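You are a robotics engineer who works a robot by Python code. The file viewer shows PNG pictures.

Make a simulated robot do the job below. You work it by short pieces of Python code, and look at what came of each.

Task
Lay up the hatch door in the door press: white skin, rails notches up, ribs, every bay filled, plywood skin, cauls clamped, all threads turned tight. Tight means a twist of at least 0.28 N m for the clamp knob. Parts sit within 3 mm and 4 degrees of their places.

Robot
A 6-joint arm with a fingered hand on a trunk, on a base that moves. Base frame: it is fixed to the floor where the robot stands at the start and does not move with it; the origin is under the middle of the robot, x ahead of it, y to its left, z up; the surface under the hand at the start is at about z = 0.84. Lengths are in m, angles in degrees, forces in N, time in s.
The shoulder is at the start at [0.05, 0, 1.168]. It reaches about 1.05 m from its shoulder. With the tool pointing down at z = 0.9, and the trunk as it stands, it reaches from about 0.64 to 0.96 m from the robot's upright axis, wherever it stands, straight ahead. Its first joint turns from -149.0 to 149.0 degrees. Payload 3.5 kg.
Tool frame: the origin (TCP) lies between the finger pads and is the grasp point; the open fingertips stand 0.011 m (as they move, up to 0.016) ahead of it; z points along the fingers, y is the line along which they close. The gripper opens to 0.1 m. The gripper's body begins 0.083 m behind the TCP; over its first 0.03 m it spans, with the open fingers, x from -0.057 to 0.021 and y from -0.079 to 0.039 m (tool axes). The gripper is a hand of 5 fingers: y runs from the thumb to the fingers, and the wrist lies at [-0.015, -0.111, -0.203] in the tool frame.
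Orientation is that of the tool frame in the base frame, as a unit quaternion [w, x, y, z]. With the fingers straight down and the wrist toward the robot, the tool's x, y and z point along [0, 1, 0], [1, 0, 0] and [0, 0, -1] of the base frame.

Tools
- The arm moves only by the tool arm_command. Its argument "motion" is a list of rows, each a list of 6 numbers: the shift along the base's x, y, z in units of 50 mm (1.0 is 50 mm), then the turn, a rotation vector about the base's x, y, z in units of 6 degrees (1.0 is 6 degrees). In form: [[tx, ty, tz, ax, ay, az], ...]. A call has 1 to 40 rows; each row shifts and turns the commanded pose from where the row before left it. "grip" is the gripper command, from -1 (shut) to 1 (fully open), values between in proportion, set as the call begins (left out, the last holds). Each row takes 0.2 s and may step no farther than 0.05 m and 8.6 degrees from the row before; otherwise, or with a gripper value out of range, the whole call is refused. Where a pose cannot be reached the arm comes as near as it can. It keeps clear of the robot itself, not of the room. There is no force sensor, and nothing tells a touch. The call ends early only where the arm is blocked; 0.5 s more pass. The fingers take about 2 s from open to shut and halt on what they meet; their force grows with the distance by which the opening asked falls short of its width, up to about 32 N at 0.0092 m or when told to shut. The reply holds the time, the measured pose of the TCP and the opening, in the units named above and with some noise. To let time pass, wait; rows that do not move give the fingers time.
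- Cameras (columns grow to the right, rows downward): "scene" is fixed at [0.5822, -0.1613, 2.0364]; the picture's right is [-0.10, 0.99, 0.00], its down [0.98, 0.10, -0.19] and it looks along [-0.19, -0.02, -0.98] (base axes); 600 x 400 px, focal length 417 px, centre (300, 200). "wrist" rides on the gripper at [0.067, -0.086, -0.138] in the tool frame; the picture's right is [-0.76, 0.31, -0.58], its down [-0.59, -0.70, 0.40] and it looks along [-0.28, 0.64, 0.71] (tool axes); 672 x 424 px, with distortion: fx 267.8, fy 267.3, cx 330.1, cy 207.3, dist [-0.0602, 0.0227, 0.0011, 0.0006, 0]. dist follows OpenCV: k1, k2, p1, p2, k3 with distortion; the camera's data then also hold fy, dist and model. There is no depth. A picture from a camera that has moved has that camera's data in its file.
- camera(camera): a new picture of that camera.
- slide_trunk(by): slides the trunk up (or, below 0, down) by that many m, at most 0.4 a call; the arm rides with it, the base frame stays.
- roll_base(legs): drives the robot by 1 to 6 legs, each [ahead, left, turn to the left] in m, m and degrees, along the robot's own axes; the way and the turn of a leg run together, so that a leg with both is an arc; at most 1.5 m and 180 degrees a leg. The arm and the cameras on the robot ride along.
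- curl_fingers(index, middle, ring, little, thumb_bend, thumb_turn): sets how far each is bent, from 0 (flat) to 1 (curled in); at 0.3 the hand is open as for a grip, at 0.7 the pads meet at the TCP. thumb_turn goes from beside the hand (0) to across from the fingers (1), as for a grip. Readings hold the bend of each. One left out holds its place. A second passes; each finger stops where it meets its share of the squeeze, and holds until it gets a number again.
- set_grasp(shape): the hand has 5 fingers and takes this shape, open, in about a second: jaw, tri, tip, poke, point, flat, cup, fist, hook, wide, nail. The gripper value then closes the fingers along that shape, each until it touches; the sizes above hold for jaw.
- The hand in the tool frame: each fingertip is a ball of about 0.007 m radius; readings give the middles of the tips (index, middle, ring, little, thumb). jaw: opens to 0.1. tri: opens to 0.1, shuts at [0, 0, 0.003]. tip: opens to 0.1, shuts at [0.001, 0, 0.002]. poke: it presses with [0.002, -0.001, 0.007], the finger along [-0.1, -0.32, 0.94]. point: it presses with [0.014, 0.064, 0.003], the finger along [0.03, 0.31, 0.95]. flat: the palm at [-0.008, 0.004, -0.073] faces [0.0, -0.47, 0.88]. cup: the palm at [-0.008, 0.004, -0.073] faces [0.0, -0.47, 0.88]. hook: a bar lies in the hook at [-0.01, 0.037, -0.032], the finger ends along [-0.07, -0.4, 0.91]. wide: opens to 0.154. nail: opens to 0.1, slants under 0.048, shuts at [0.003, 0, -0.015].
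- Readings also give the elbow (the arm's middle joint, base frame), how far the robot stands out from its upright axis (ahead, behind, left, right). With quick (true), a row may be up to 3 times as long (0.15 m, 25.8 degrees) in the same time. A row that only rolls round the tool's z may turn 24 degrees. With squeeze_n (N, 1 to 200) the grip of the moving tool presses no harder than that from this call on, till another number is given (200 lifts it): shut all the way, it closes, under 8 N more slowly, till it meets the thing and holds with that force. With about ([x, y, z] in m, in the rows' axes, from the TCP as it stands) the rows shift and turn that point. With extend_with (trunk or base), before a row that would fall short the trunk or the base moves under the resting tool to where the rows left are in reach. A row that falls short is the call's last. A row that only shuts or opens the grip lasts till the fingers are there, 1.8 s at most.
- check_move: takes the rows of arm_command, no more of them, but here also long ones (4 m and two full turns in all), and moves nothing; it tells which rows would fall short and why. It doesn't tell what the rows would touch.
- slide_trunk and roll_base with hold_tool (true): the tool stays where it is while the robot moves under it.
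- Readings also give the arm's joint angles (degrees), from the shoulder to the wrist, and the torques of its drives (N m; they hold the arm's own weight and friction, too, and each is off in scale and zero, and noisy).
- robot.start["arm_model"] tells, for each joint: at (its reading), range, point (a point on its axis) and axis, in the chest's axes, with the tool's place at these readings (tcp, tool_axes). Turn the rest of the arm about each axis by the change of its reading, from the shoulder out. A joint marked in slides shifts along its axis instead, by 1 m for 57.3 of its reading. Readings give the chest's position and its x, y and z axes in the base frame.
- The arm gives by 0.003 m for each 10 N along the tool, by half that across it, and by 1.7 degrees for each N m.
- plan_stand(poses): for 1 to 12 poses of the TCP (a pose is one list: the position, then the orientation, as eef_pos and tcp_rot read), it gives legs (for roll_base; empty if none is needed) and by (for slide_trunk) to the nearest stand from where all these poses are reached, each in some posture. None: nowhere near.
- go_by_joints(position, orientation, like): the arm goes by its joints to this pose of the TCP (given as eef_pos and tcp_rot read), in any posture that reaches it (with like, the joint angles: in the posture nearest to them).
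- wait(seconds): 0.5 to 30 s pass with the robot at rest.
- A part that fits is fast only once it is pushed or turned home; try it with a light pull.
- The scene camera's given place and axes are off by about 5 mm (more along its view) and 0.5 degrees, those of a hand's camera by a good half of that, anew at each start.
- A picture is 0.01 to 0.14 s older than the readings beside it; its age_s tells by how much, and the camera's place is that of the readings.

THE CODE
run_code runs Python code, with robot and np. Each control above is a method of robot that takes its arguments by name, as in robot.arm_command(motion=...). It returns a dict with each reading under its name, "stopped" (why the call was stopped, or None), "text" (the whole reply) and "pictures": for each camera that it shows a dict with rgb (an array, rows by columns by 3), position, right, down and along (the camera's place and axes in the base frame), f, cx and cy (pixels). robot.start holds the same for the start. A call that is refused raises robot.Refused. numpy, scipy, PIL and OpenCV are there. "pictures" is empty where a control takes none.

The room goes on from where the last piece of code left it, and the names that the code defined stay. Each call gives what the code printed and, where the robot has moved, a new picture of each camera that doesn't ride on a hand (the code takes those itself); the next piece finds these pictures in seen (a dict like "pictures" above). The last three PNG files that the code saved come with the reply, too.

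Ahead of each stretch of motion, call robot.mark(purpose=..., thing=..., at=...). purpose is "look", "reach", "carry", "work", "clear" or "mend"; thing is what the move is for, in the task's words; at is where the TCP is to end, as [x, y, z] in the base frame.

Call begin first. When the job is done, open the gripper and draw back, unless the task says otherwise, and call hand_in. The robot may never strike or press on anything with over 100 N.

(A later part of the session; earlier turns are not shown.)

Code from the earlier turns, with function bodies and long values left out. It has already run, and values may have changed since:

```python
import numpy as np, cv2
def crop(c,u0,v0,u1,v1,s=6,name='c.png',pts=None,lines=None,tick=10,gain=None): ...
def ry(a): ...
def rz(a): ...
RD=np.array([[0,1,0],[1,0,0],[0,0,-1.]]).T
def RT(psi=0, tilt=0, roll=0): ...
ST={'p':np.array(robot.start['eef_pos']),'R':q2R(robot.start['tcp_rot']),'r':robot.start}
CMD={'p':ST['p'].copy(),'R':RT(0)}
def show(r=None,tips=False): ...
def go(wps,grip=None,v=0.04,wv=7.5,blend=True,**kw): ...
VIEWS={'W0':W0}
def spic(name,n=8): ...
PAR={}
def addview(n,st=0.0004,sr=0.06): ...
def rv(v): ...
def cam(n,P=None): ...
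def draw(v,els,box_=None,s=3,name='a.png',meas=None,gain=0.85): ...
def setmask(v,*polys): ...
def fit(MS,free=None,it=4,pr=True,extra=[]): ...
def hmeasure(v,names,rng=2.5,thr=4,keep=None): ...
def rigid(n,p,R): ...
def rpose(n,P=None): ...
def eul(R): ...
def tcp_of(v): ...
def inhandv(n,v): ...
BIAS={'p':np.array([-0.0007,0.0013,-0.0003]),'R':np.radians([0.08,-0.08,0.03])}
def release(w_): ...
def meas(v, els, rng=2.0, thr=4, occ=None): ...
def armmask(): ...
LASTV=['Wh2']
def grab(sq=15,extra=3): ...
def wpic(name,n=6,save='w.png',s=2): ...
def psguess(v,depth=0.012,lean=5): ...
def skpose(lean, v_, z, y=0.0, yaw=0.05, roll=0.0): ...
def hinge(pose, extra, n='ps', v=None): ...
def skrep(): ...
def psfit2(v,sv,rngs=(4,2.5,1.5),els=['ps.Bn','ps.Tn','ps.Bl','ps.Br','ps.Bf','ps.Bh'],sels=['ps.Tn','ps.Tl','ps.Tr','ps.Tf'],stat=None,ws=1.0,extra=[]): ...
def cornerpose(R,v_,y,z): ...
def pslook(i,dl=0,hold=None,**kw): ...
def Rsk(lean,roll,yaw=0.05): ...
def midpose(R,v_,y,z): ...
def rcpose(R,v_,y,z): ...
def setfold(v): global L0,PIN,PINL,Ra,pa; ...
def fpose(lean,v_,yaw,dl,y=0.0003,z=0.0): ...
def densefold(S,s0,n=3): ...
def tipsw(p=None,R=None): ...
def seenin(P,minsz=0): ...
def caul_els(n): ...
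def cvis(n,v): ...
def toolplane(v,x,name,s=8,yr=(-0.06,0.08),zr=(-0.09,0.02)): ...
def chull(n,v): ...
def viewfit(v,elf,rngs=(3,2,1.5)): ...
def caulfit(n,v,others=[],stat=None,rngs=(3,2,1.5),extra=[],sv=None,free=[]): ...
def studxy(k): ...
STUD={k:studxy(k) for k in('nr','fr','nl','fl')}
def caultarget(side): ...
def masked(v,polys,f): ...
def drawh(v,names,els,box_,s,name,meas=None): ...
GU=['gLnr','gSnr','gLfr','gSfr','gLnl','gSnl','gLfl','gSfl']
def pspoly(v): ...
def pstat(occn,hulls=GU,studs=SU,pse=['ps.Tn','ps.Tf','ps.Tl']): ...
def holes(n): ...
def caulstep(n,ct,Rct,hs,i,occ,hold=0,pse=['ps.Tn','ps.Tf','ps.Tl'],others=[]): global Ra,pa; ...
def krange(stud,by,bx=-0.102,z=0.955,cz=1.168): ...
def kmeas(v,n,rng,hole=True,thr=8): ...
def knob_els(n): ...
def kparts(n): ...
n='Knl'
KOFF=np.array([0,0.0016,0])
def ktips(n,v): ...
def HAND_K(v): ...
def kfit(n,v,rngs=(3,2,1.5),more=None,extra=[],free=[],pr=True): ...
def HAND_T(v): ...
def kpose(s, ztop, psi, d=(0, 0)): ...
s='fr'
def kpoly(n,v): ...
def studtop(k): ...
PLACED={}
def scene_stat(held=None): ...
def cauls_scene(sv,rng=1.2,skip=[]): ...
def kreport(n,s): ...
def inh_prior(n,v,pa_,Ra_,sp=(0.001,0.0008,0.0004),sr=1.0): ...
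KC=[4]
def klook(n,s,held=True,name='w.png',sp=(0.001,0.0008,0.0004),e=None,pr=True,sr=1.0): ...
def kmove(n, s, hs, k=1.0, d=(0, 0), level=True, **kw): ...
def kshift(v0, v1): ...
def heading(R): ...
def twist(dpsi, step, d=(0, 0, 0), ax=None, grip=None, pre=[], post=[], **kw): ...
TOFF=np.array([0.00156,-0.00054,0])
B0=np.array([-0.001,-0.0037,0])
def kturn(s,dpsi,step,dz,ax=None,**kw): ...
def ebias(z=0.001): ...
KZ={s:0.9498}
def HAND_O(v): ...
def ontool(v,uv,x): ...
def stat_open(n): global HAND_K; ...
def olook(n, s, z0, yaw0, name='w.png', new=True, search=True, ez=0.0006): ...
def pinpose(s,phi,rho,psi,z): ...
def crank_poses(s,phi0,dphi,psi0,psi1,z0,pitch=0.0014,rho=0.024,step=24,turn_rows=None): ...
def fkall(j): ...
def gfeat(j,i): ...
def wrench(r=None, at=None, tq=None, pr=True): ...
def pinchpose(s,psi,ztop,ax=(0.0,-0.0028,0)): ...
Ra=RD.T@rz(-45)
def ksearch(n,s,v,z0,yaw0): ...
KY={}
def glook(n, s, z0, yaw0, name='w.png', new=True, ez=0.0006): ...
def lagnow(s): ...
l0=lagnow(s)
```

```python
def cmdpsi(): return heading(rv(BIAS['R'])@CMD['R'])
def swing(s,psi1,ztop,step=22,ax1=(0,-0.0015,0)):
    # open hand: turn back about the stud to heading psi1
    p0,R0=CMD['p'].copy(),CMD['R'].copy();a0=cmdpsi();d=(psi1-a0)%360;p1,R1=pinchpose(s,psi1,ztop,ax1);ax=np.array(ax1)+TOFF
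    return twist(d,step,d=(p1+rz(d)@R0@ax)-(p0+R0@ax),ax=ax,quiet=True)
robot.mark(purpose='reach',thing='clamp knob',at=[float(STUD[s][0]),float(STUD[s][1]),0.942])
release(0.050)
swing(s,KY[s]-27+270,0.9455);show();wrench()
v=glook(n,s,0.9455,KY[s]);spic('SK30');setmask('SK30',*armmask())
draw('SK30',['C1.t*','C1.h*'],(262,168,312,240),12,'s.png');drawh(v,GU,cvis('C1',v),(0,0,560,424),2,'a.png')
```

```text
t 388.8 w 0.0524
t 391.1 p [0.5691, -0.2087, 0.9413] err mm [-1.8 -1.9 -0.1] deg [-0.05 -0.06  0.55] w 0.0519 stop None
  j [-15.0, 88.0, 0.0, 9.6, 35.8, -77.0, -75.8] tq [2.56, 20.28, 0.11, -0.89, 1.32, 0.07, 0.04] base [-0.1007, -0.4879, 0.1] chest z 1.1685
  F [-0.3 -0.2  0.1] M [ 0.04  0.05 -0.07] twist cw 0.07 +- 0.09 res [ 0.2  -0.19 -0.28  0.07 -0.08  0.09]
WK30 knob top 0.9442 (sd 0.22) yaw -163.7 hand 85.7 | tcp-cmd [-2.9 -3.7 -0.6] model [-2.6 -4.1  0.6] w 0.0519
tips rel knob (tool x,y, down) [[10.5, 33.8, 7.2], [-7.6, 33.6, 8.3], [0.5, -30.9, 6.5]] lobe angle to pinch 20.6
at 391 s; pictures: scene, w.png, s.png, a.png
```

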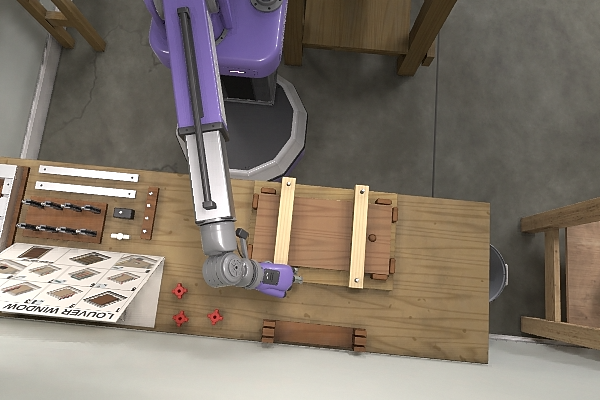

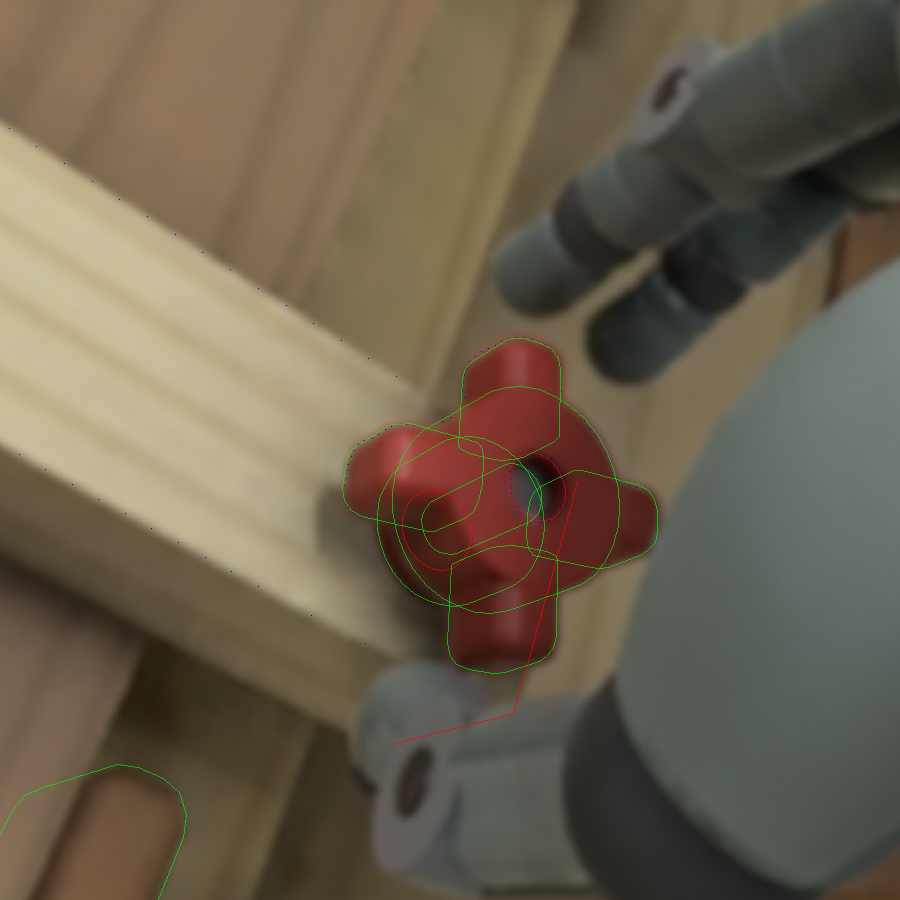

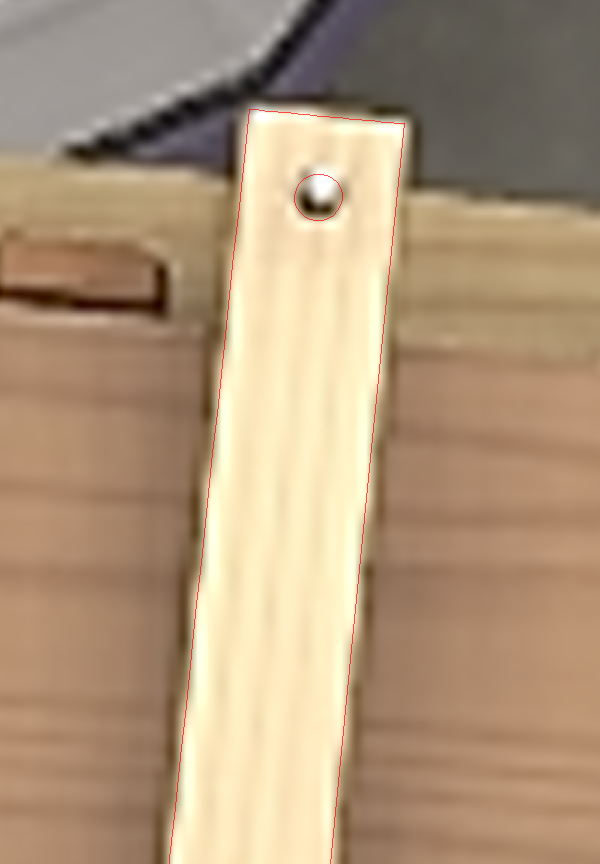

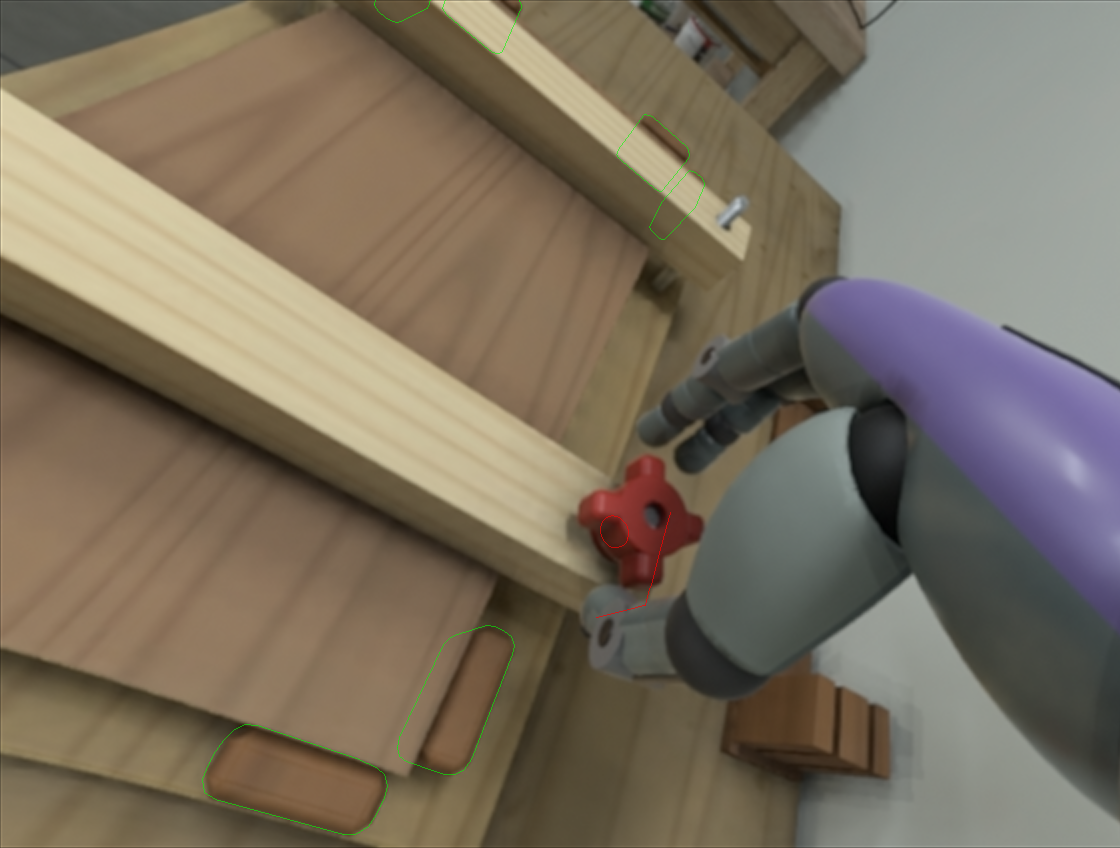

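```python
def caultilt(cn,v,sv=None,hm=None):
    setmask(v,HAND_T(v) if hm is None else hm);oc=[HAND_K(v) if hm is None else hm]+[kpoly(k,v) for k in PLACED.values() if ((rpose(k)[0]-cam(v)['position'])@cam(v)['along'])>0.05]
    p0=rpose(cn)[0].copy()
    for rng in(7,5,3,2,1.5):
        m=[];ch=[]
        for c_ in('C1','C2'):
            try: ch.append(chull(c_,v))
            except Exception: continue
            m+=meas(v,[e for e in cvis(c_,v) if e[3]!='h' and (e[3]!='u' or rng<3)],rng if c_==cn else min(rng,3),occ=oc)
        m+=masked(v,oc+ch+[pspoly(v)],lambda:hmeasure(v,GU,min(rng,3)+0.5,4))+masked(v,oc,lambda:hmeasure(v,['tip'+k for k in STUD if k not in PLACED],min(rng,3),5))+meas(v,['ps.Tn','ps.Tl','ps.Tf'],min(rng,2),occ=oc+ch)
        if sv: m+=meas(sv,[cn+'.t*'],1.2,thr=6)
        fit(m,[cn+'_*',v+'_*'],pr=rng==1.5,it=3,extra=[lambda P:(rpose(cn,P)[0]-p0)[:2]/0.0007])
    p,R=rpose(cn);print(cn,np.round(p,4),eul(R),'top at near/far hole',np.round([(p+R@[x*PAR['cP'],0,0])[2] for x in(-1,1)],4),'tcp-cmd',np.round((tcp_of(v)[0]-CMD['p'])*1e3,1))
    print(' | '.join('%s %s %d %.2f'%(x['v'][0],x['e'],len(x['r']),np.median(x['r'])) for x in m))
    drawh(v,GU,cvis(cn,v),(0,0,400,424),3,'a.png',meas=m);return m
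m=caultilt('C1','WK30','SK30')
v=glook(n,s,0.9450,KY[s],new=False)
```

```text
n 654 med|r| 0.119 out 0.005
C1 [ 0.4507 -0.2133  0.9269] [-0.22  2.05 -0.05] top at near/far hole [0.9311 0.9226] tcp-cmd [-3.  -3.4  0. ]
W C1.tr 54 0.03 | W C1.tl 54 -0.01 | W C1.ur 57 0.01 | W C2.tf 8 -0.27 | W C2.tr 60 -0.07 | W C2.tl 58 -0.02 | W C2.ur 55 0.78 | W C2.vfr 6 -0.18 | W gLfr 30 -0.08 | W gSfr 43 0.03 | W gSfl 21 -0.17 | W tipfl 30 -0.15 | W ps.Tn 45 -0.06 | W ps.Tf 30 -0.08 | S C1.tn 6 0.09 | S C1.tr 48 -0.06 | S C1.tl 49 -0.05
WK30 knob top 0.9450 (sd 0.22) yaw -163.8 hand 85.7 | tcp-cmd [-3.1 -3.4  0.1] model [-2.6 -4.1  0.6] w 0.0519
tips rel knob (tool x,y, down) [[10.5, 33.9, 7.5], [-7.6, 33.7, 8.6], [0.5, -30.8, 6.5]] lobe angle to pinch 20.6
at 391 s; pictures: a.png, w.png
```

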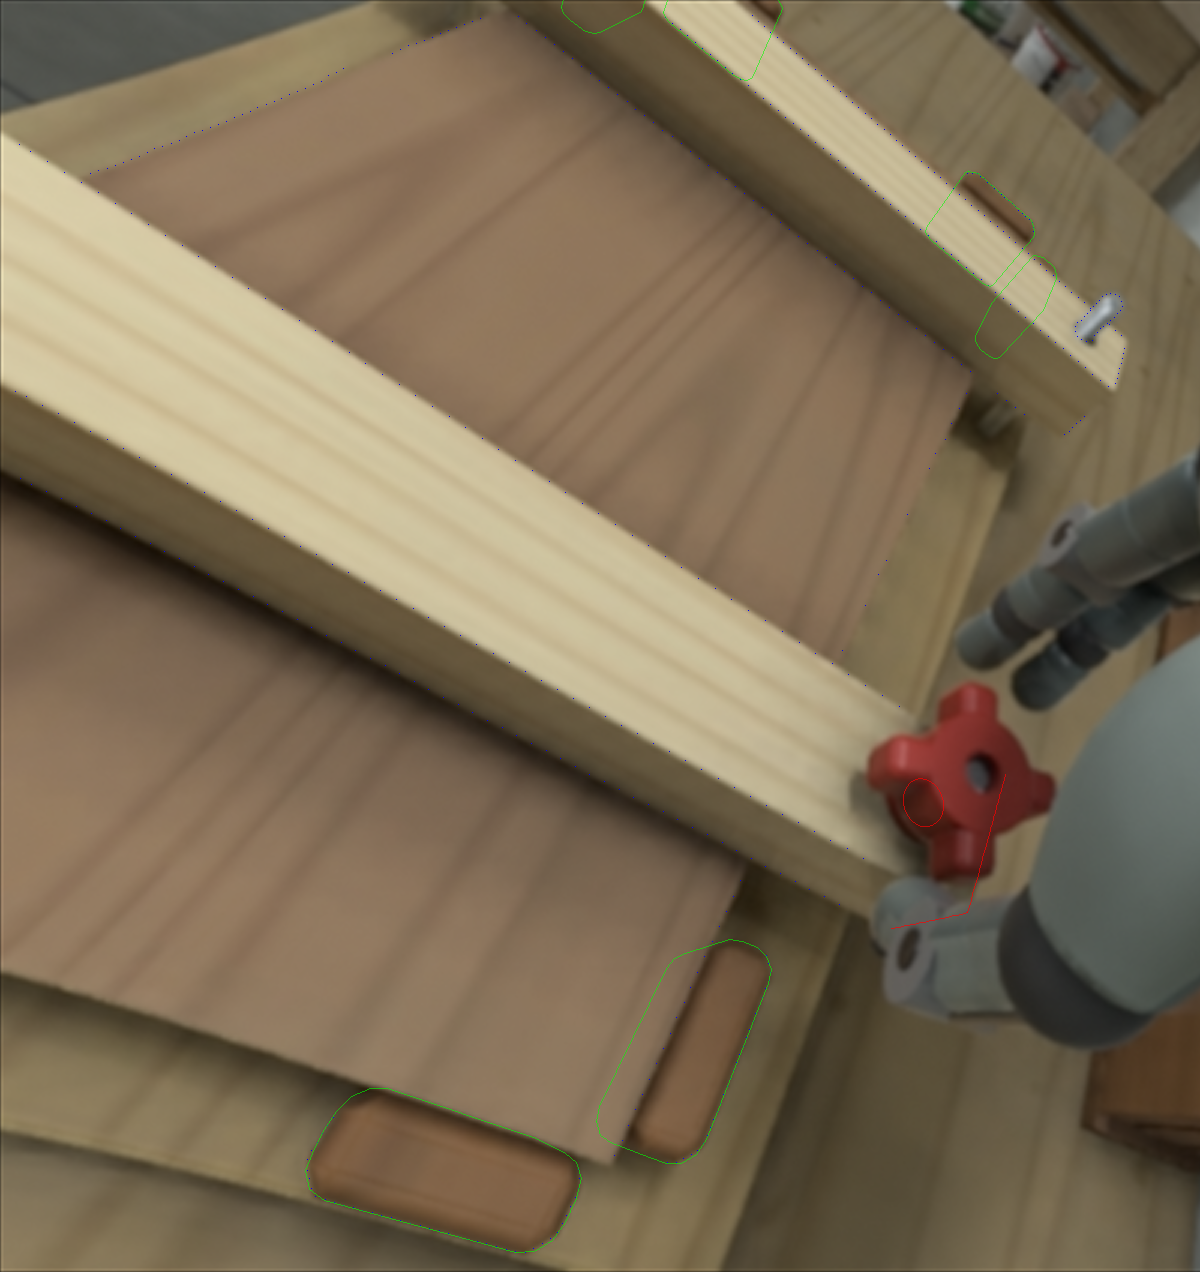

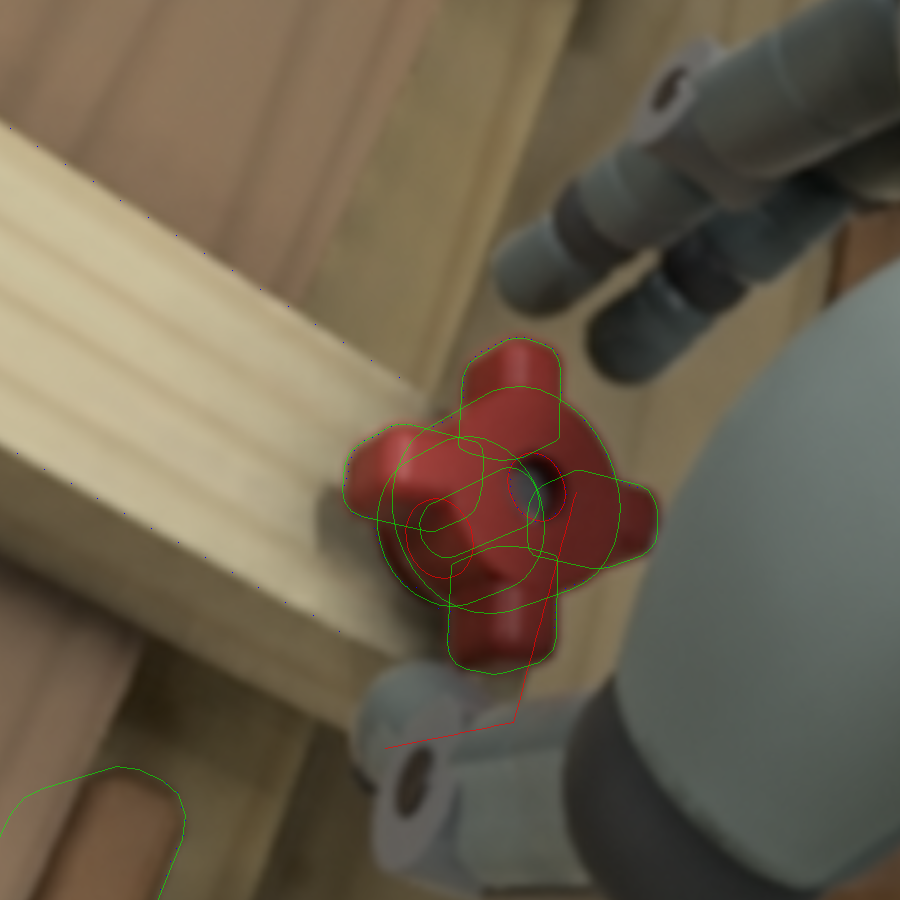

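```python
robot.mark(purpose='mend',thing='clamp knob',at=[float(STUD[s][0]),float(STUD[s][1]),0.942])
def swing(s,psi1,ztop,step=22,ax1=(0,-0.0015,0),**kw):
    p0,R0=CMD['p'].copy(),CMD['R'].copy();d=psi1-cmdpsi();p1,R1=pinchpose(s,psi1,ztop,ax1);ax=np.array(ax1)+TOFF
    return twist(d,step,d=(p1+R1@ax)-(p0+R0@ax),ax=ax,quiet=True,**kw)
swing(s,KY[s]+180-45,0.9453,ax1=(0,-0.0022,0))
grab(14,extra=0);wrench()
pa=np.array([0,-0.0028,-0.0035])
kturn(s,116,16.6,0.0007,quiet=True);show(tips=True);wrench()
KC[0]+=1;v='WK%d'%KC[0];wpic(v,save=None);addview(v,0.002,0.15);spic('SK31');setmask('SK31',*armmask())
p_,R_=rpose('C1');rigid('C1',[p_[0],p_[1],0.924],ry(0.5)@rz(0))
m=caultilt('C1',v,'SK31');v=glook(n,s,0.9455,KY[s]+108,new=False)
```

```text
grab t 396.0 w 0.0279 tips [[0.0086, 0.0204, 0.0047], [-0.0091, 0.0221, 0.0038], [0.0002, -0.02, 0.0018]] bend [0.61, 0.59, 1.0, 1.0, 0.6, 1.0]
  F [0.6 0.6 0.5] M [ 0.   -0.04  0.03] twist cw -0.03 +- 0.10 res [-0.27  0.39  0.78 -0.05  0.29  0.03]
  axis trim [ 0.5 -0.3  0.7]
t 397.8 p [0.5693, -0.2085, 0.9424] err mm [-1.6 -3.1  0.5] deg [ 0.29 -0.41  0.19] w 0.0268 stop None
  j [-15.0, 88.1, 0.0, 9.8, 36.2, -77.6, -77.1] tq [-1.26, 20.85, -0.01, -0.72, 3.11, 0.19, 0.12] base [-0.1007, -0.4879, 0.1] chest z 1.1666
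  tips [[0.0083, 0.0179, 0.003], [-0.0081, 0.0192, 0.003], [-0.0227, -0.0191, -0.0549], [-0.0318, -0.0168, -0.0615], [0.0007, -0.022, 0.0037]] bend [0.62, 0.61, 1.0, 1.0, 0.6, 1.0]
  F [-1.6  5.8  1.8] M [ 0.26 -0.01 -0.05] twist cw 0.05 +- 0.09 res [-3.62  0.26 -0.14  1.85  0.05  0.17]
n 655 med|r| 0.121 out 0.003
C1 [ 0.4499 -0.2133  0.9232] [0.03 0.12 0.02] top at near/far hole [0.9235 0.923 ] tcp-cmd [-2.  -4.4  0.9]
W C1.tr 54 0.02 | W C1.tl 54 -0.02 | W C1.ur 59 0.01 | W C2.tf 7 -0.28 | W C2.tr 60 -0.07 | W C2.tl 58 -0.12 | W C2.ur 55 0.78 | W C2.vfr 5 -0.17 | W gLfr 30 -0.07 | W gSfr 43 0.01 | W gSnl 3 -0.27 | W gSfl 21 -0.17 | W tipfl 29 -0.20 | W ps.Tn 44 -0.03 | W ps.Tf 30 -0.08 | S C1.tn 6 -0.07 | S C1.tr 48 -0.01 | S C1.tl 49 -0.05
WK31 knob top 0.9457 (sd 0.23) yaw -51.8 hand 87.0 | tcp-cmd [-2.  -4.4  0.9] model [-2.6 -4.2  0.6] w 0.0268
tips rel knob (tool x,y, down) [[7.8, 20.3, 5.8], [-8.6, 21.6, 5.7], [0.2, -19.6, 6.6]] lobe angle to pinch 41.2
at 398 s; pictures: scene, a.png, w.png
```

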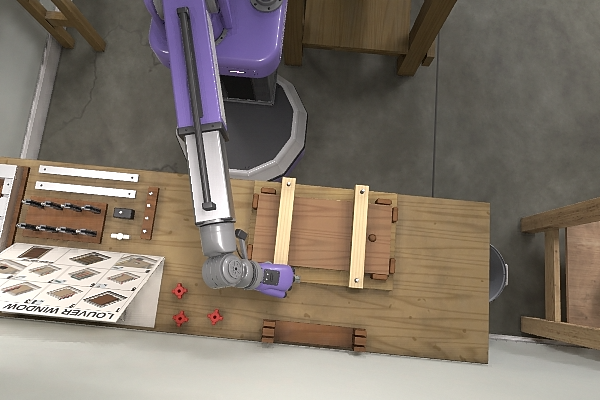

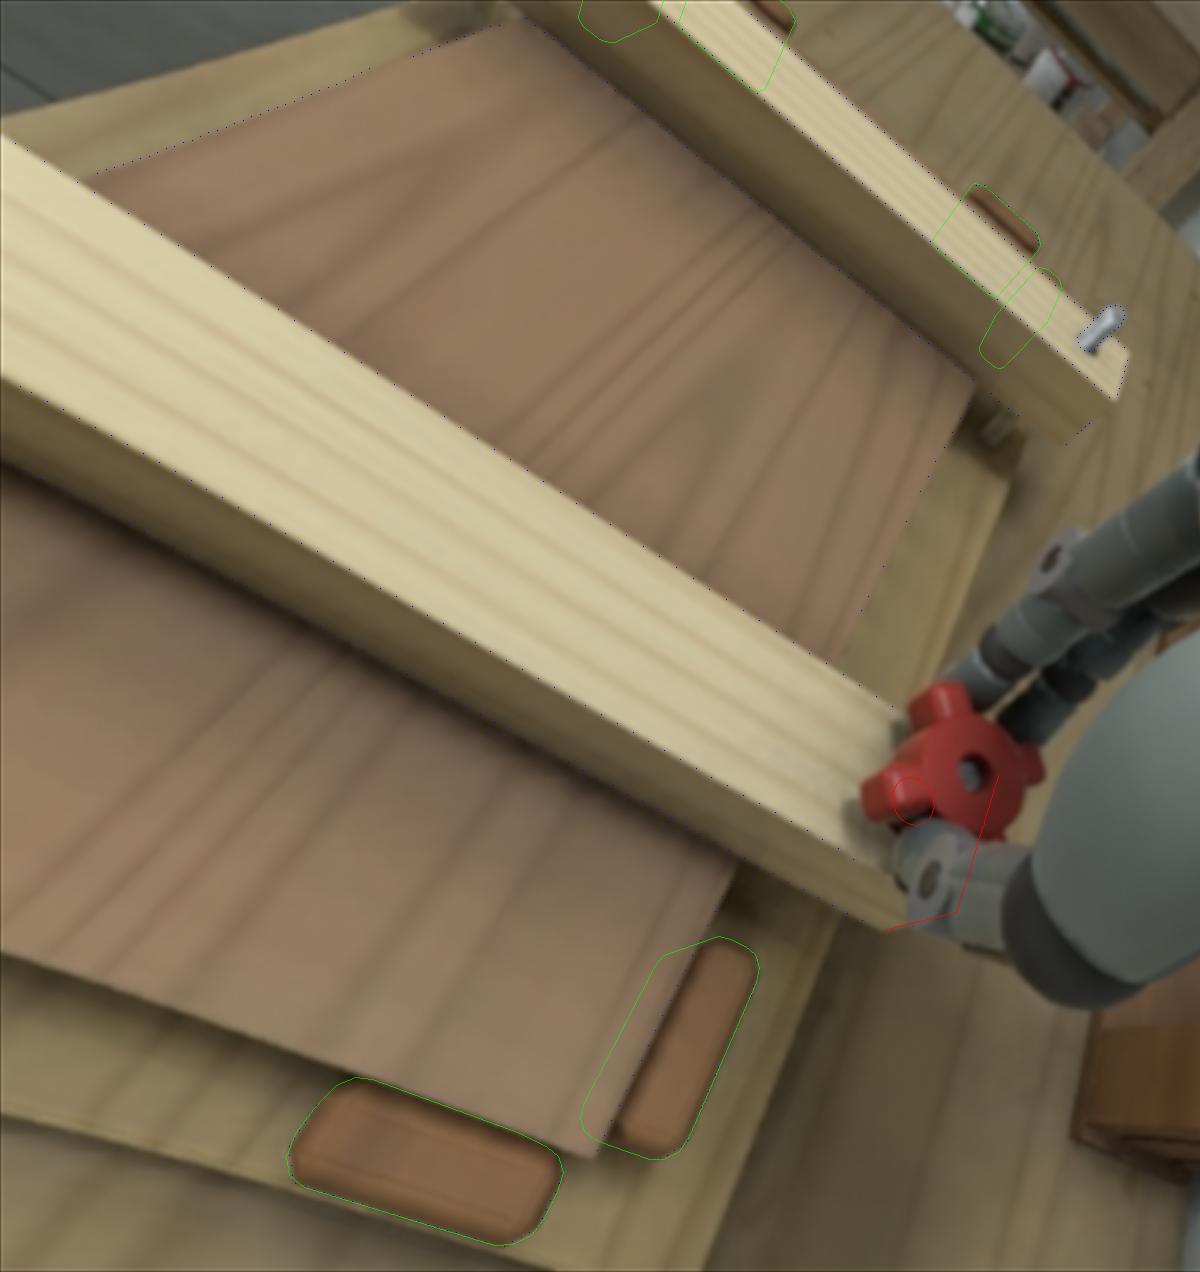

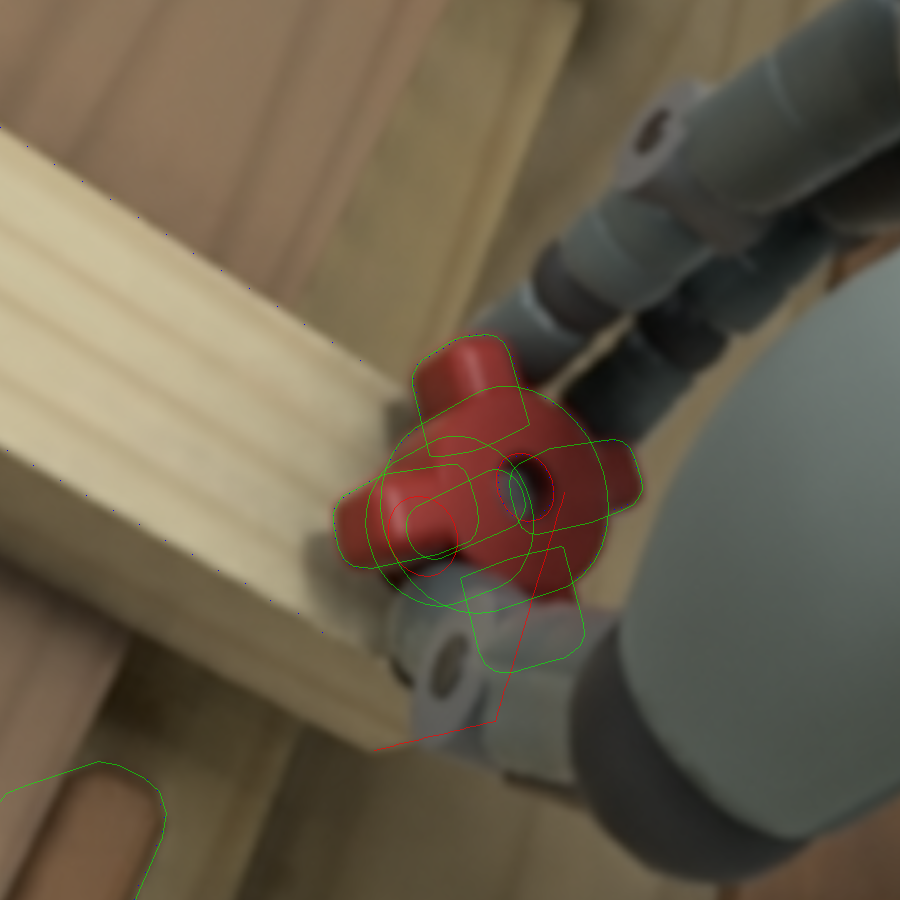

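```python
def bcmd(p,R,zb=0.0):
    Rc=rv(-BIAS['R'])@R;return np.array(p,float)-B0-Rc@TOFF-[0,0,zb],Rc
def bgo(wps,zb=0.0,wv=18,**kw):
    w=[bcmd(x[0],x[1],zb)+tuple(x[2:]) for x in wps]
    try: return go(w,wv=wv,**kw)
    except robot.Refused as ex_:
        print('refused',str(ex_)[:150]);return go(w,wv=8.3,**kw)
def here(zb=0.0): return CMD['p']+B0+CMD['R']@TOFF+[0,0,zb],rv(BIAS['R'])@CMD['R']
def kbench(n,others):
    KC[0]+=1;v='WK%d'%KC[0];wpic(v,save=None);addview(v,0.0012,0.15);setmask(v,HAND_K(v));t,R=tcp_of(v)
    for k in range(3): PAR[v+'_t%d'%k]=0.5*(here(-0.0006)[0]-t)[k]
    m=viewfit(v,lambda r:sum([kmeas(v,n_,r) for n_ in [n]+others],[]),rngs=(4,3,2,1.5));ktips(n,v);LASTV[0]=v
    print('  vs model',np.round((tcp_of(v)[0]-here()[0])*1e3,1))
    drawh(v,sum([kparts(n_) for n_ in [n]+others],[]),[n+'.h'],(180,120,440,360),4,'w.png',meas=m);return v
p,R=here();robot.mark(purpose='clear',thing='clamp knob',at=[float(p[0]),float(p[1]),0.97])
release(0.040)
KZ['fr']=0.9457
n='Kfl';k0,Rk=rpose(n);Rg=RT(eul(Rk)[2]-45);g=k0+Rg@KOFF+[0,0,-0.0033]
robot.mark(purpose='reach',thing='clamp knob',at=[float(x) for x in g])
bgo([(p+[0,0,0.022],R,0.012),([0.61,-0.28,0.972],RT(20),0.035),(g+[-0.025,0.01,0.085],Rg,0.035),(g+[-0.003,0,0.045],Rg,0.03),(g+[0,0,0.022],Rg,0.014)],zb=-0.0006)
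v=kbench(n,['Kfr']);wrench()
```

```text
t 399.4 w 0.0406
refused row 3 steps farther than a row can; nothing moved
t 404.2 p [0.7018, -0.3771, 0.88] err mm [-1.9 -0.5 -0.1] deg [-0.37 -0.17  0.33] w 0.0404 stop None
  j [-15.9, 83.2, 0.0, 12.7, -36.2, -71.1, 76.0] tq [2.74, 21.71, 0.02, -2.46, -0.88, 0.3, -0.03] base [-0.1007, -0.4879, 0.1] chest z 1.1691
n 107 med|r| 0.197 out 0.0
tcp [ 0.703  -0.3778  0.8792] - cmd [-0.7 -1.2 -0.9] [-0.48 -0.38  0.2 ] view [ 1.5  0.5 -1.1] sd [0.44 0.41 0.4 ]
tips rel knob (tool x,y, down) [[9.4, 27.0, -14.3], [-8.3, 27.0, -14.9], [1.0, -27.9, -15.1]] lobe angle to pinch 45.1
  vs model [-0.6  1.2 -0.9]
  F [ 0.  -0.5 -0.2] M [ 0.04 -0.05  0.02] twist cw -0.02 +- 0.09 res [ 0.38 -0.19 -0.18 -0.05  0.05  0.02]
at 404 s; pictures: scene, w.png
```

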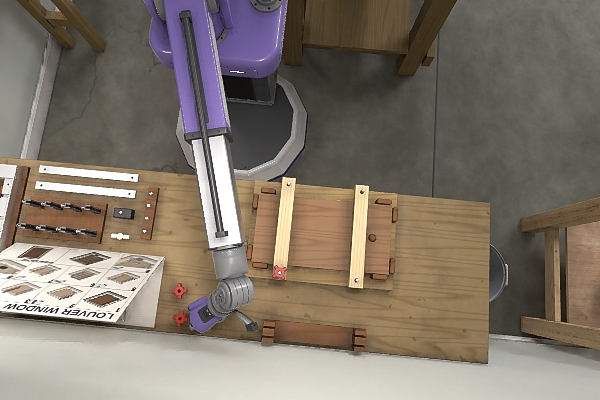

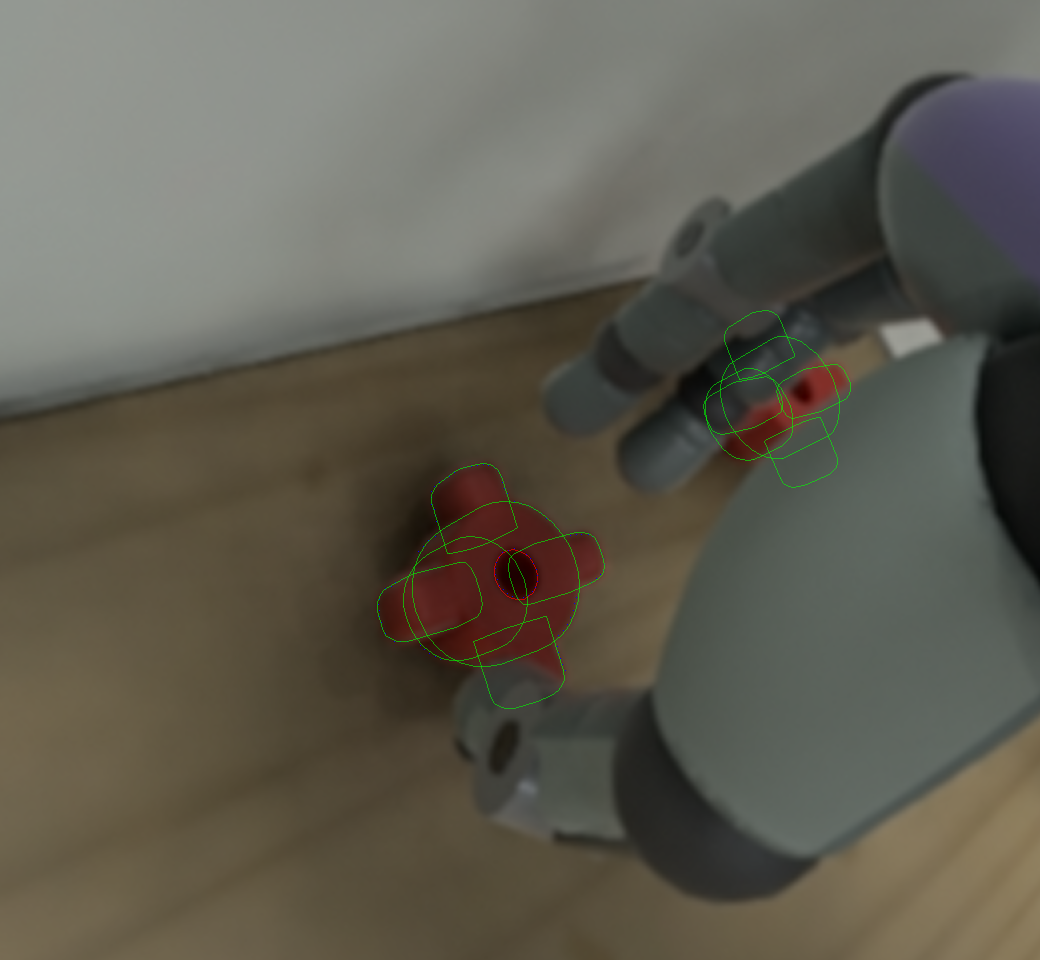

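```python
def kpick(n,g,Rg,k=0.7,sq=14):
    global pa,Ra
    e=k*(tcp_of(LASTV[0])[0]-here(-0.0006)[0])
    bgo([(g-e+[0,0,0.012],Rg,0.01),(g-e,Rg,0.007)],zb=-0.0006,wv=8.3);grab(sq,extra=1)
    KC[0]+=1;v='WK%d'%KC[0];wpic(v,save=None);addview(v,0.001,0.12);setmask(v,HAND_T(v));t,R=tcp_of(v)
    for j in range(3): PAR[v+'_t%d'%j]=(here(-0.0006)[0]+e/k-t)[j]
    m=kfit(n,v,rngs=(4,3,2,1.5),extra=[lambda P:(P[n+'_p2']-0.8609)/0.0002]);ktips(n,v);pa,Ra=inhandv(n,v);LASTV[0]=v
    drawh(v,kparts(n),[n+'.h'],(270,190,390,310),6,'a.png',meas=m)
kpick(n,g,Rg)
assert 0.021<ST['r']['gripper_width']<0.030 and abs(pa[0])<0.002
s='fl';ph,Rh=kpose(s,0.968,122);p,R=here()
robot.mark(purpose='carry',thing='clamp knob',at=[float(ph[0]),float(ph[1]),0.947])
bgo([(p+[-0.002,0,0.022],R,0.012),([0.655,-0.33,0.945],RT(-35),0.035),([0.615,-0.2,0.985],RT(30),0.035),(ph+[0.005,-0.02,0.014],RT(108),0.03),(ph,Rh,0.012)],zb=0.0008,wv=8.4)
v=klook(n,s,e=ebias());wrench()
```

```text
t 405.2 p [0.7029, -0.3793, 0.8583] err mm [-1.2 -1.9  0.1] deg [-0.37 -0.17  0.33] w 0.0404 stop None
  j [-15.7, 81.4, 0.0, 12.9, -36.5, -69.5, 77.0] tq [1.91, 21.58, 0.06, -2.74, -0.84, 0.17, 0.02] base [-0.1007, -0.4879, 0.1] chest z 1.1691
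grab t 407.0 w 0.0274 tips [[0.0087, 0.0199, 0.0043], [-0.0079, 0.0187, 0.0035], [0.0001, -0.0208, 0.0023]] bend [0.61, 0.61, 1.0, 1.0, 0.59, 1.0]
n 101 med|r| 0.139 out 0.0
Kfl [ 0.7018 -0.3763  0.8609] rpy [  0.45   1.55 -10.32] | in hand [ 0.2 -2.8 -3.6] [ 0.52  1.76 41.55] view [ 0.9 -1.4 -0.4] sd [0.07 0.13 0.17] [0.4 0.5 0.2]
tips rel knob (tool x,y, down) [[8.5, 22.7, 7.8], [-8.1, 21.5, 7.0], [-0.1, -18.0, 5.9]] lobe angle to pinch 41.6
t 412.4 p [0.5665, -0.0046, 0.9635] err mm [-2.3  0.2 -0.2] deg [0.48 0.14 0.23] w 0.0259 stop None
  j [-29.4, 89.6, 0.0, 18.1, 39.3, -91.9, -92.0] tq [2.79, 25.26, 0.02, -0.03, 1.44, -0.23, -0.03] base [-0.1007, -0.4879, 0.1] chest z 1.1682
n 325 med|r| 0.114 out 0.025
Kfl [ 0.5679 -0.0101  0.9662] rpy [  0.75  -1.48 164.63] | in hand [ 0.1 -2.8 -3.7] [ 1.87  0.62 42.62] view [-1.  -1.4  0.1] sd [0.15 0.29 0.45] [0.5 0.5 0.3]
  knob bottom - stud top [-0.9  2.1  2.6] top [-0.3  2.2 24.2] rpy [  0.75  -1.48 164.63]
tips rel knob (tool x,y, down) [[8.2, 21.8, 5.8], [-6.8, 21.4, 7.4], [-1.0, -18.1, 6.9]] lobe angle to pinch 42.6
  tcp-cmd [-2.4 -2.8 -1.2]
  F [ 0.2 -0.4  1. ] M [0.03 0.06 0.02] twist cw -0.02 +- 0.09 res [ 0.43  0.52  0.03  0.1  -0.08  0.01]
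at 412 s; pictures: scene, a.png, w.png
```

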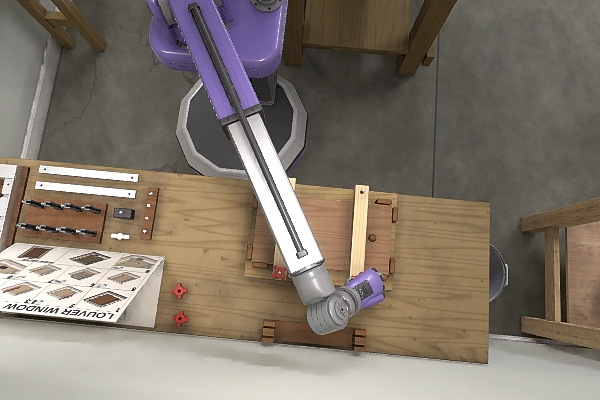

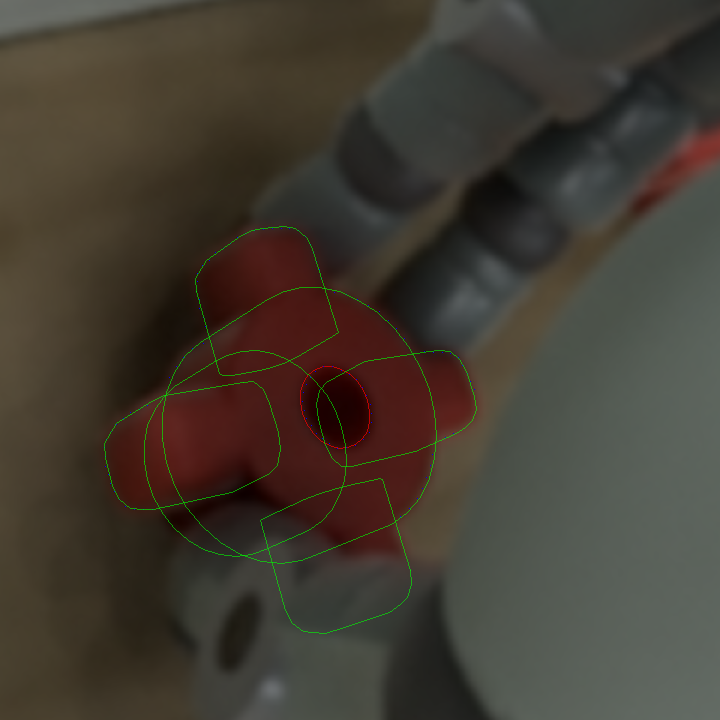

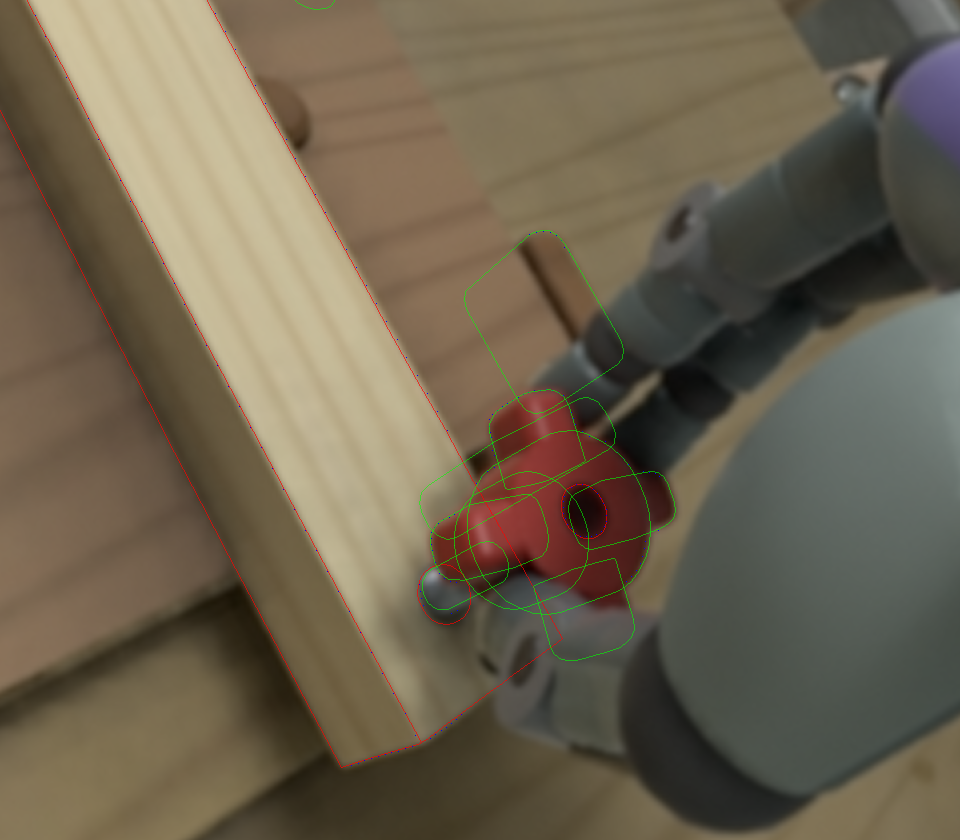

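```python
pa_g=pa.copy();pa,Ra=inhandv(n,v);pa[2]=pa_g[2];e=tcp_of(v)[0]-CMD['p']
kmove(n,s,[(0.0015,0.003)],k=0.85)
v=klook(n,s,e=e)
```

```text
t 413.0 p [0.5681, -0.0076, 0.9624] err mm [-1.1 -1.  -0.2] deg [0.28 0.33 0.22] w 0.026 stop None
  j [-29.3, 89.6, 0.0, 17.9, 38.9, -91.2, -92.5] tq [2.27, 24.84, -0.03, 0.06, 1.31, -0.2, 0.04] base [-0.1007, -0.4879, 0.1] chest z 1.1682
n 299 med|r| 0.096 out 0.007
Kfl [ 0.5685 -0.0124  0.9648] rpy [  1.36  -1.25 164.56] | in hand [ 0.  -2.7 -3.5] [2.780e+00 3.000e-02 4.264e+01] view [-0.9 -2.4 -0. ] sd [0.16 0.3  0.45] [0.4 0.5 0.3]
  knob bottom - stud top [-0.3 -0.4  1.2] top [ 0.2 -0.1 22.8] rpy [  1.36  -1.25 164.56]
tips rel knob (tool x,y, down) [[8.2, 21.6, 5.8], [-7.9, 21.5, 6.4], [-1.0, -18.3, 6.5]] lobe angle to pinch 42.7
  tcp-cmd [-2.2 -3.4 -1.2]
at 413 s; pictures: scene, w.png
```

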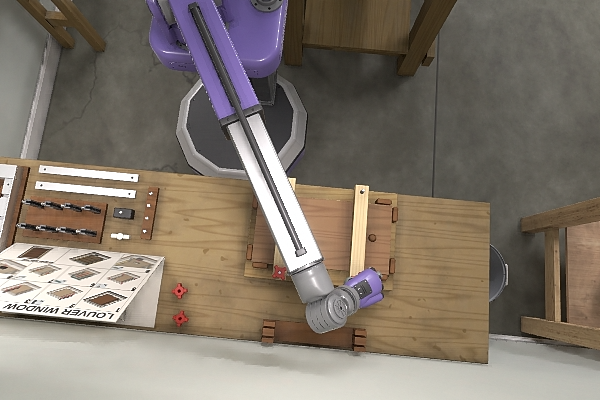

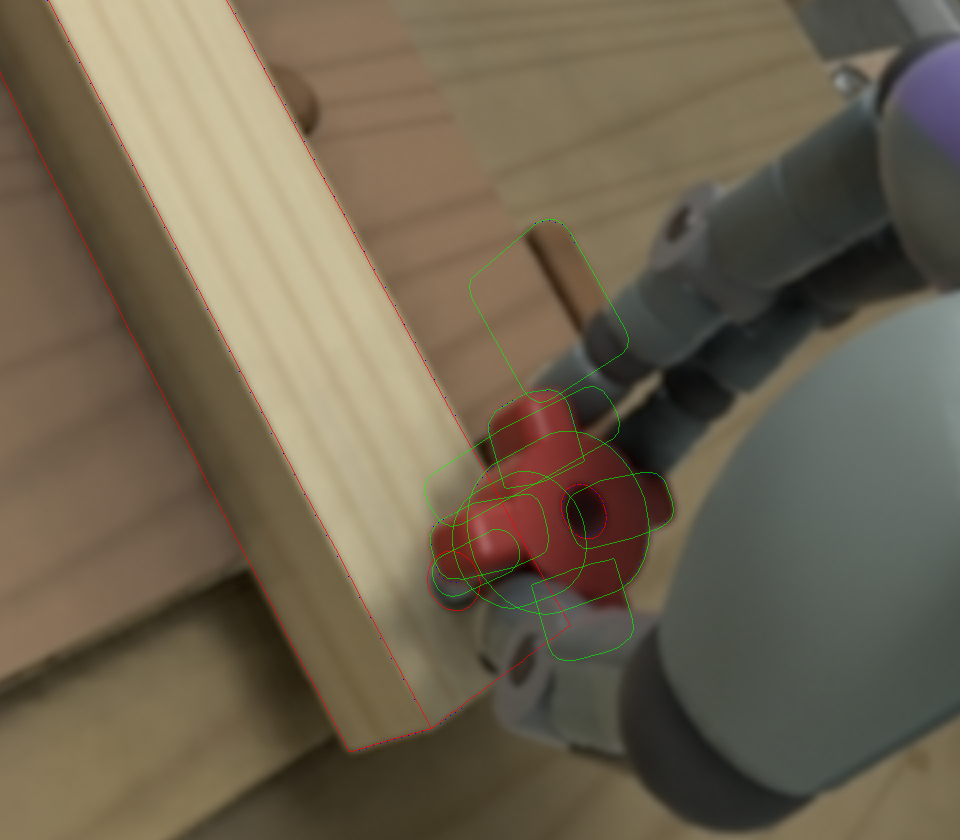

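```python
print('tool z',np.round(np.degrees((rv(BIAS['R'])@CMD['R'])[:2,2]),2))
def kdown(n,s,hs,k=0.5):
    p,R=rpose(n);t,Rt=tcp_of(LASTV[0]);b=t+Rt@(pa+[0,0,PAR['kH']]);Rv=rv(-BIAS['R'])@RT(cmdpsi());dR=Rv@CMD['R'].T;sh=np.r_[k*(STUD[s][:2]-b[:2]),0];bc=CMD['p']+CMD['R']@(pa+[0,0,PAR['kH']])
    print('  underside - tip',np.round((b-STUD[s])*1e3,1))
    w=[(bc+sh+[0,0,STUD[s][2]+h-b[2]]+dR@(CMD['p']-bc),Rv,sp) for h,sp in hs]
    robot.mark(purpose='carry',thing='clamp knob',at=[float(x) for x in w[-1][0]]);go(w)
kdown(n,s,[(0.0008,0.002),(-0.003,0.0025),(-0.0105,0.004),(-0.0135,0.002)]);wrench()
Ra=RD.T@rz(42.6);v=klook(n,s,e=e,sp=(0.001,0.0008,0.0006),sr=2)
```

```text
tool z [-0.41  1.24]
  underside - tip [-0.1  0.4  1.3]
t 414.9 p [0.5674, -0.0067, 0.9475] err mm [-1.8 -0.2 -0.2] deg [ 0.43 -0.05  0.21] w 0.0259 stop None
  j [-29.7, 88.8, 0.0, 17.8, 37.4, -90.3, -92.8] tq [2.54, 25.93, 0.17, -1.75, 1.35, -0.59, 0.05] base [-0.1007, -0.4879, 0.1] chest z 1.1681
  F [-1.  -1.1  2. ] M [-0.06  0.04  0.01] twist cw -0.01 +- 0.09 res [ 0.18  1.27 -1.41  0.06 -0.45  0.1 ]
n 249 med|r| 0.145 out 0.016
Kfl [ 0.5685 -0.0125  0.9506] rpy [  1.78  -1.46 163.9 ] | in hand [-0.2 -2.8 -2.8] [ 2.16 -1.27 42.07] view [ 0.1 -1.4  0.7] sd [0.18 0.34 0.49] [0.5 0.6 0.3]
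  knob bottom - stud top [ -0.5  -0.7 -13. ] top [ 0.3 -0.2  8.7] rpy [  1.78  -1.46 163.9 ]
tips rel knob (tool x,y, down) [[8.0, 22.1, 6.7], [-8.8, 20.8, 6.9], [0.9, -18.2, 6.5]] lobe angle to pinch 42.1
  tcp-cmd [-2.3 -3.8  0.1]
at 415 s; pictures: scene, w.png
```

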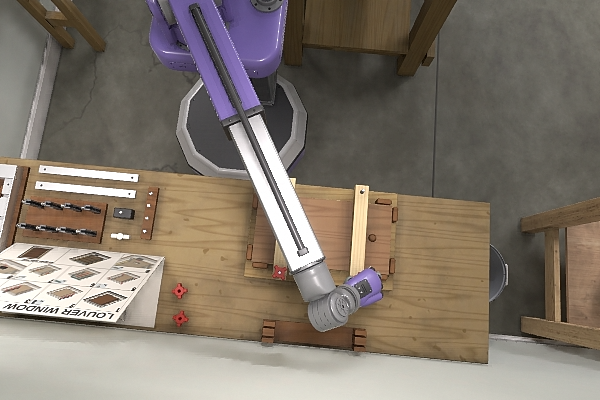

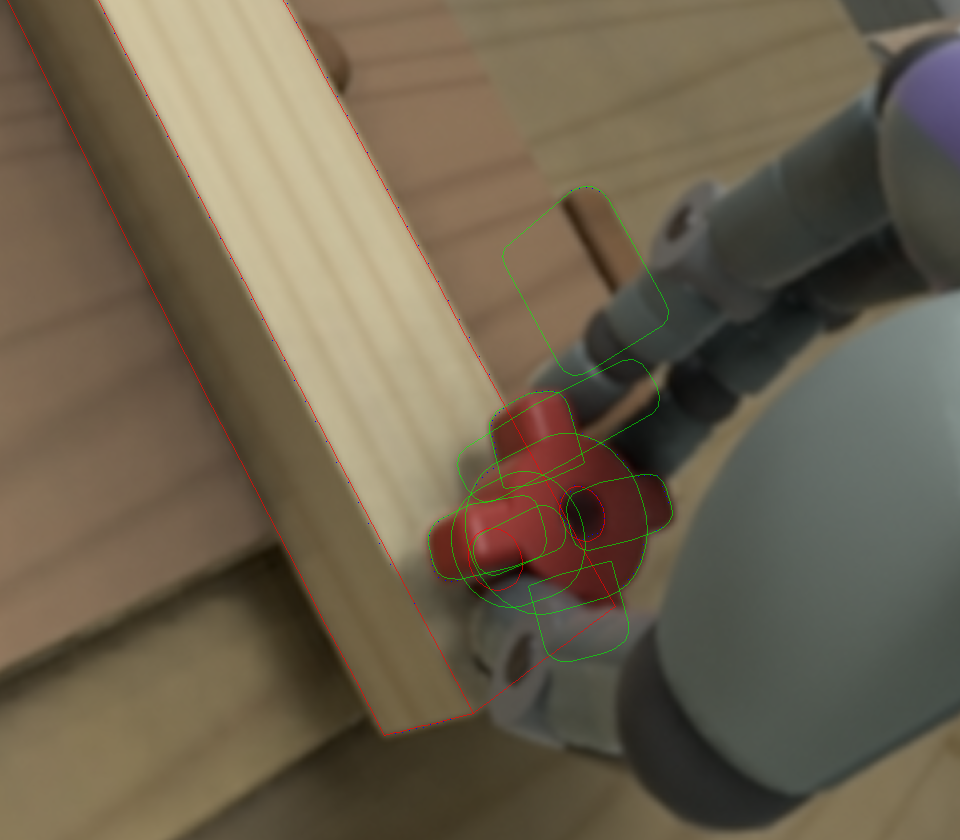

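```python
B0=np.array([-0.0012,-0.0030,0]);pa=np.array([0,-0.0029,-0.0033]);PLACED[s]=n
robot.mark(purpose='work',thing='clamp knob',at=[float(STUD[s][0]),float(STUD[s][1]),0.946])
y0=eul(rpose(n)[1])[2];d=-64-cmdpsi()
kturn(s,d,17,-0.0010,pre=[(CMD['p']+[0,0,-0.001],CMD['R'])]);wrench()
v=glook(n,s,0.9497,y0+d+3)
```

```text
axis trim [-0.2  0.9 -1. ]
t 417.8 p [0.5664, -0.0138, 0.9471] err mm [-3.1 -0.7  1.4] deg [ 0.01 -0.3   0.18] w 0.0259 stop None
  j [-45.8, 88.8, 0.0, 17.9, -35.5, -100.5, 106.8] tq [0.64, 23.41, 0.02, -0.44, 0.1, -0.49, -0.18] base [-0.1007, -0.488, 0.1] chest z 1.1682
  F [-2.   1.7 -1.8] M [ 0.05  0.18 -0.08] twist cw 0.08 +- 0.09 res [-1.72 -1.07 -0.1   1.   -0.21 -0.13]
WK37 knob top 0.9494 (sd 0.31) yaw -21.8 hand -63.9 | tcp-cmd [-0.8 -0.7  1.8] model [-0.  -1.8  0.6] w 0.0259
tips rel knob (tool x,y, down) [[8.4, 20.7, 5.1], [-8.1, 20.3, 6.3], [-0.7, -18.4, 5.2]] lobe angle to pinch 42.2
at 418 s; pictures: scene, w.png
```

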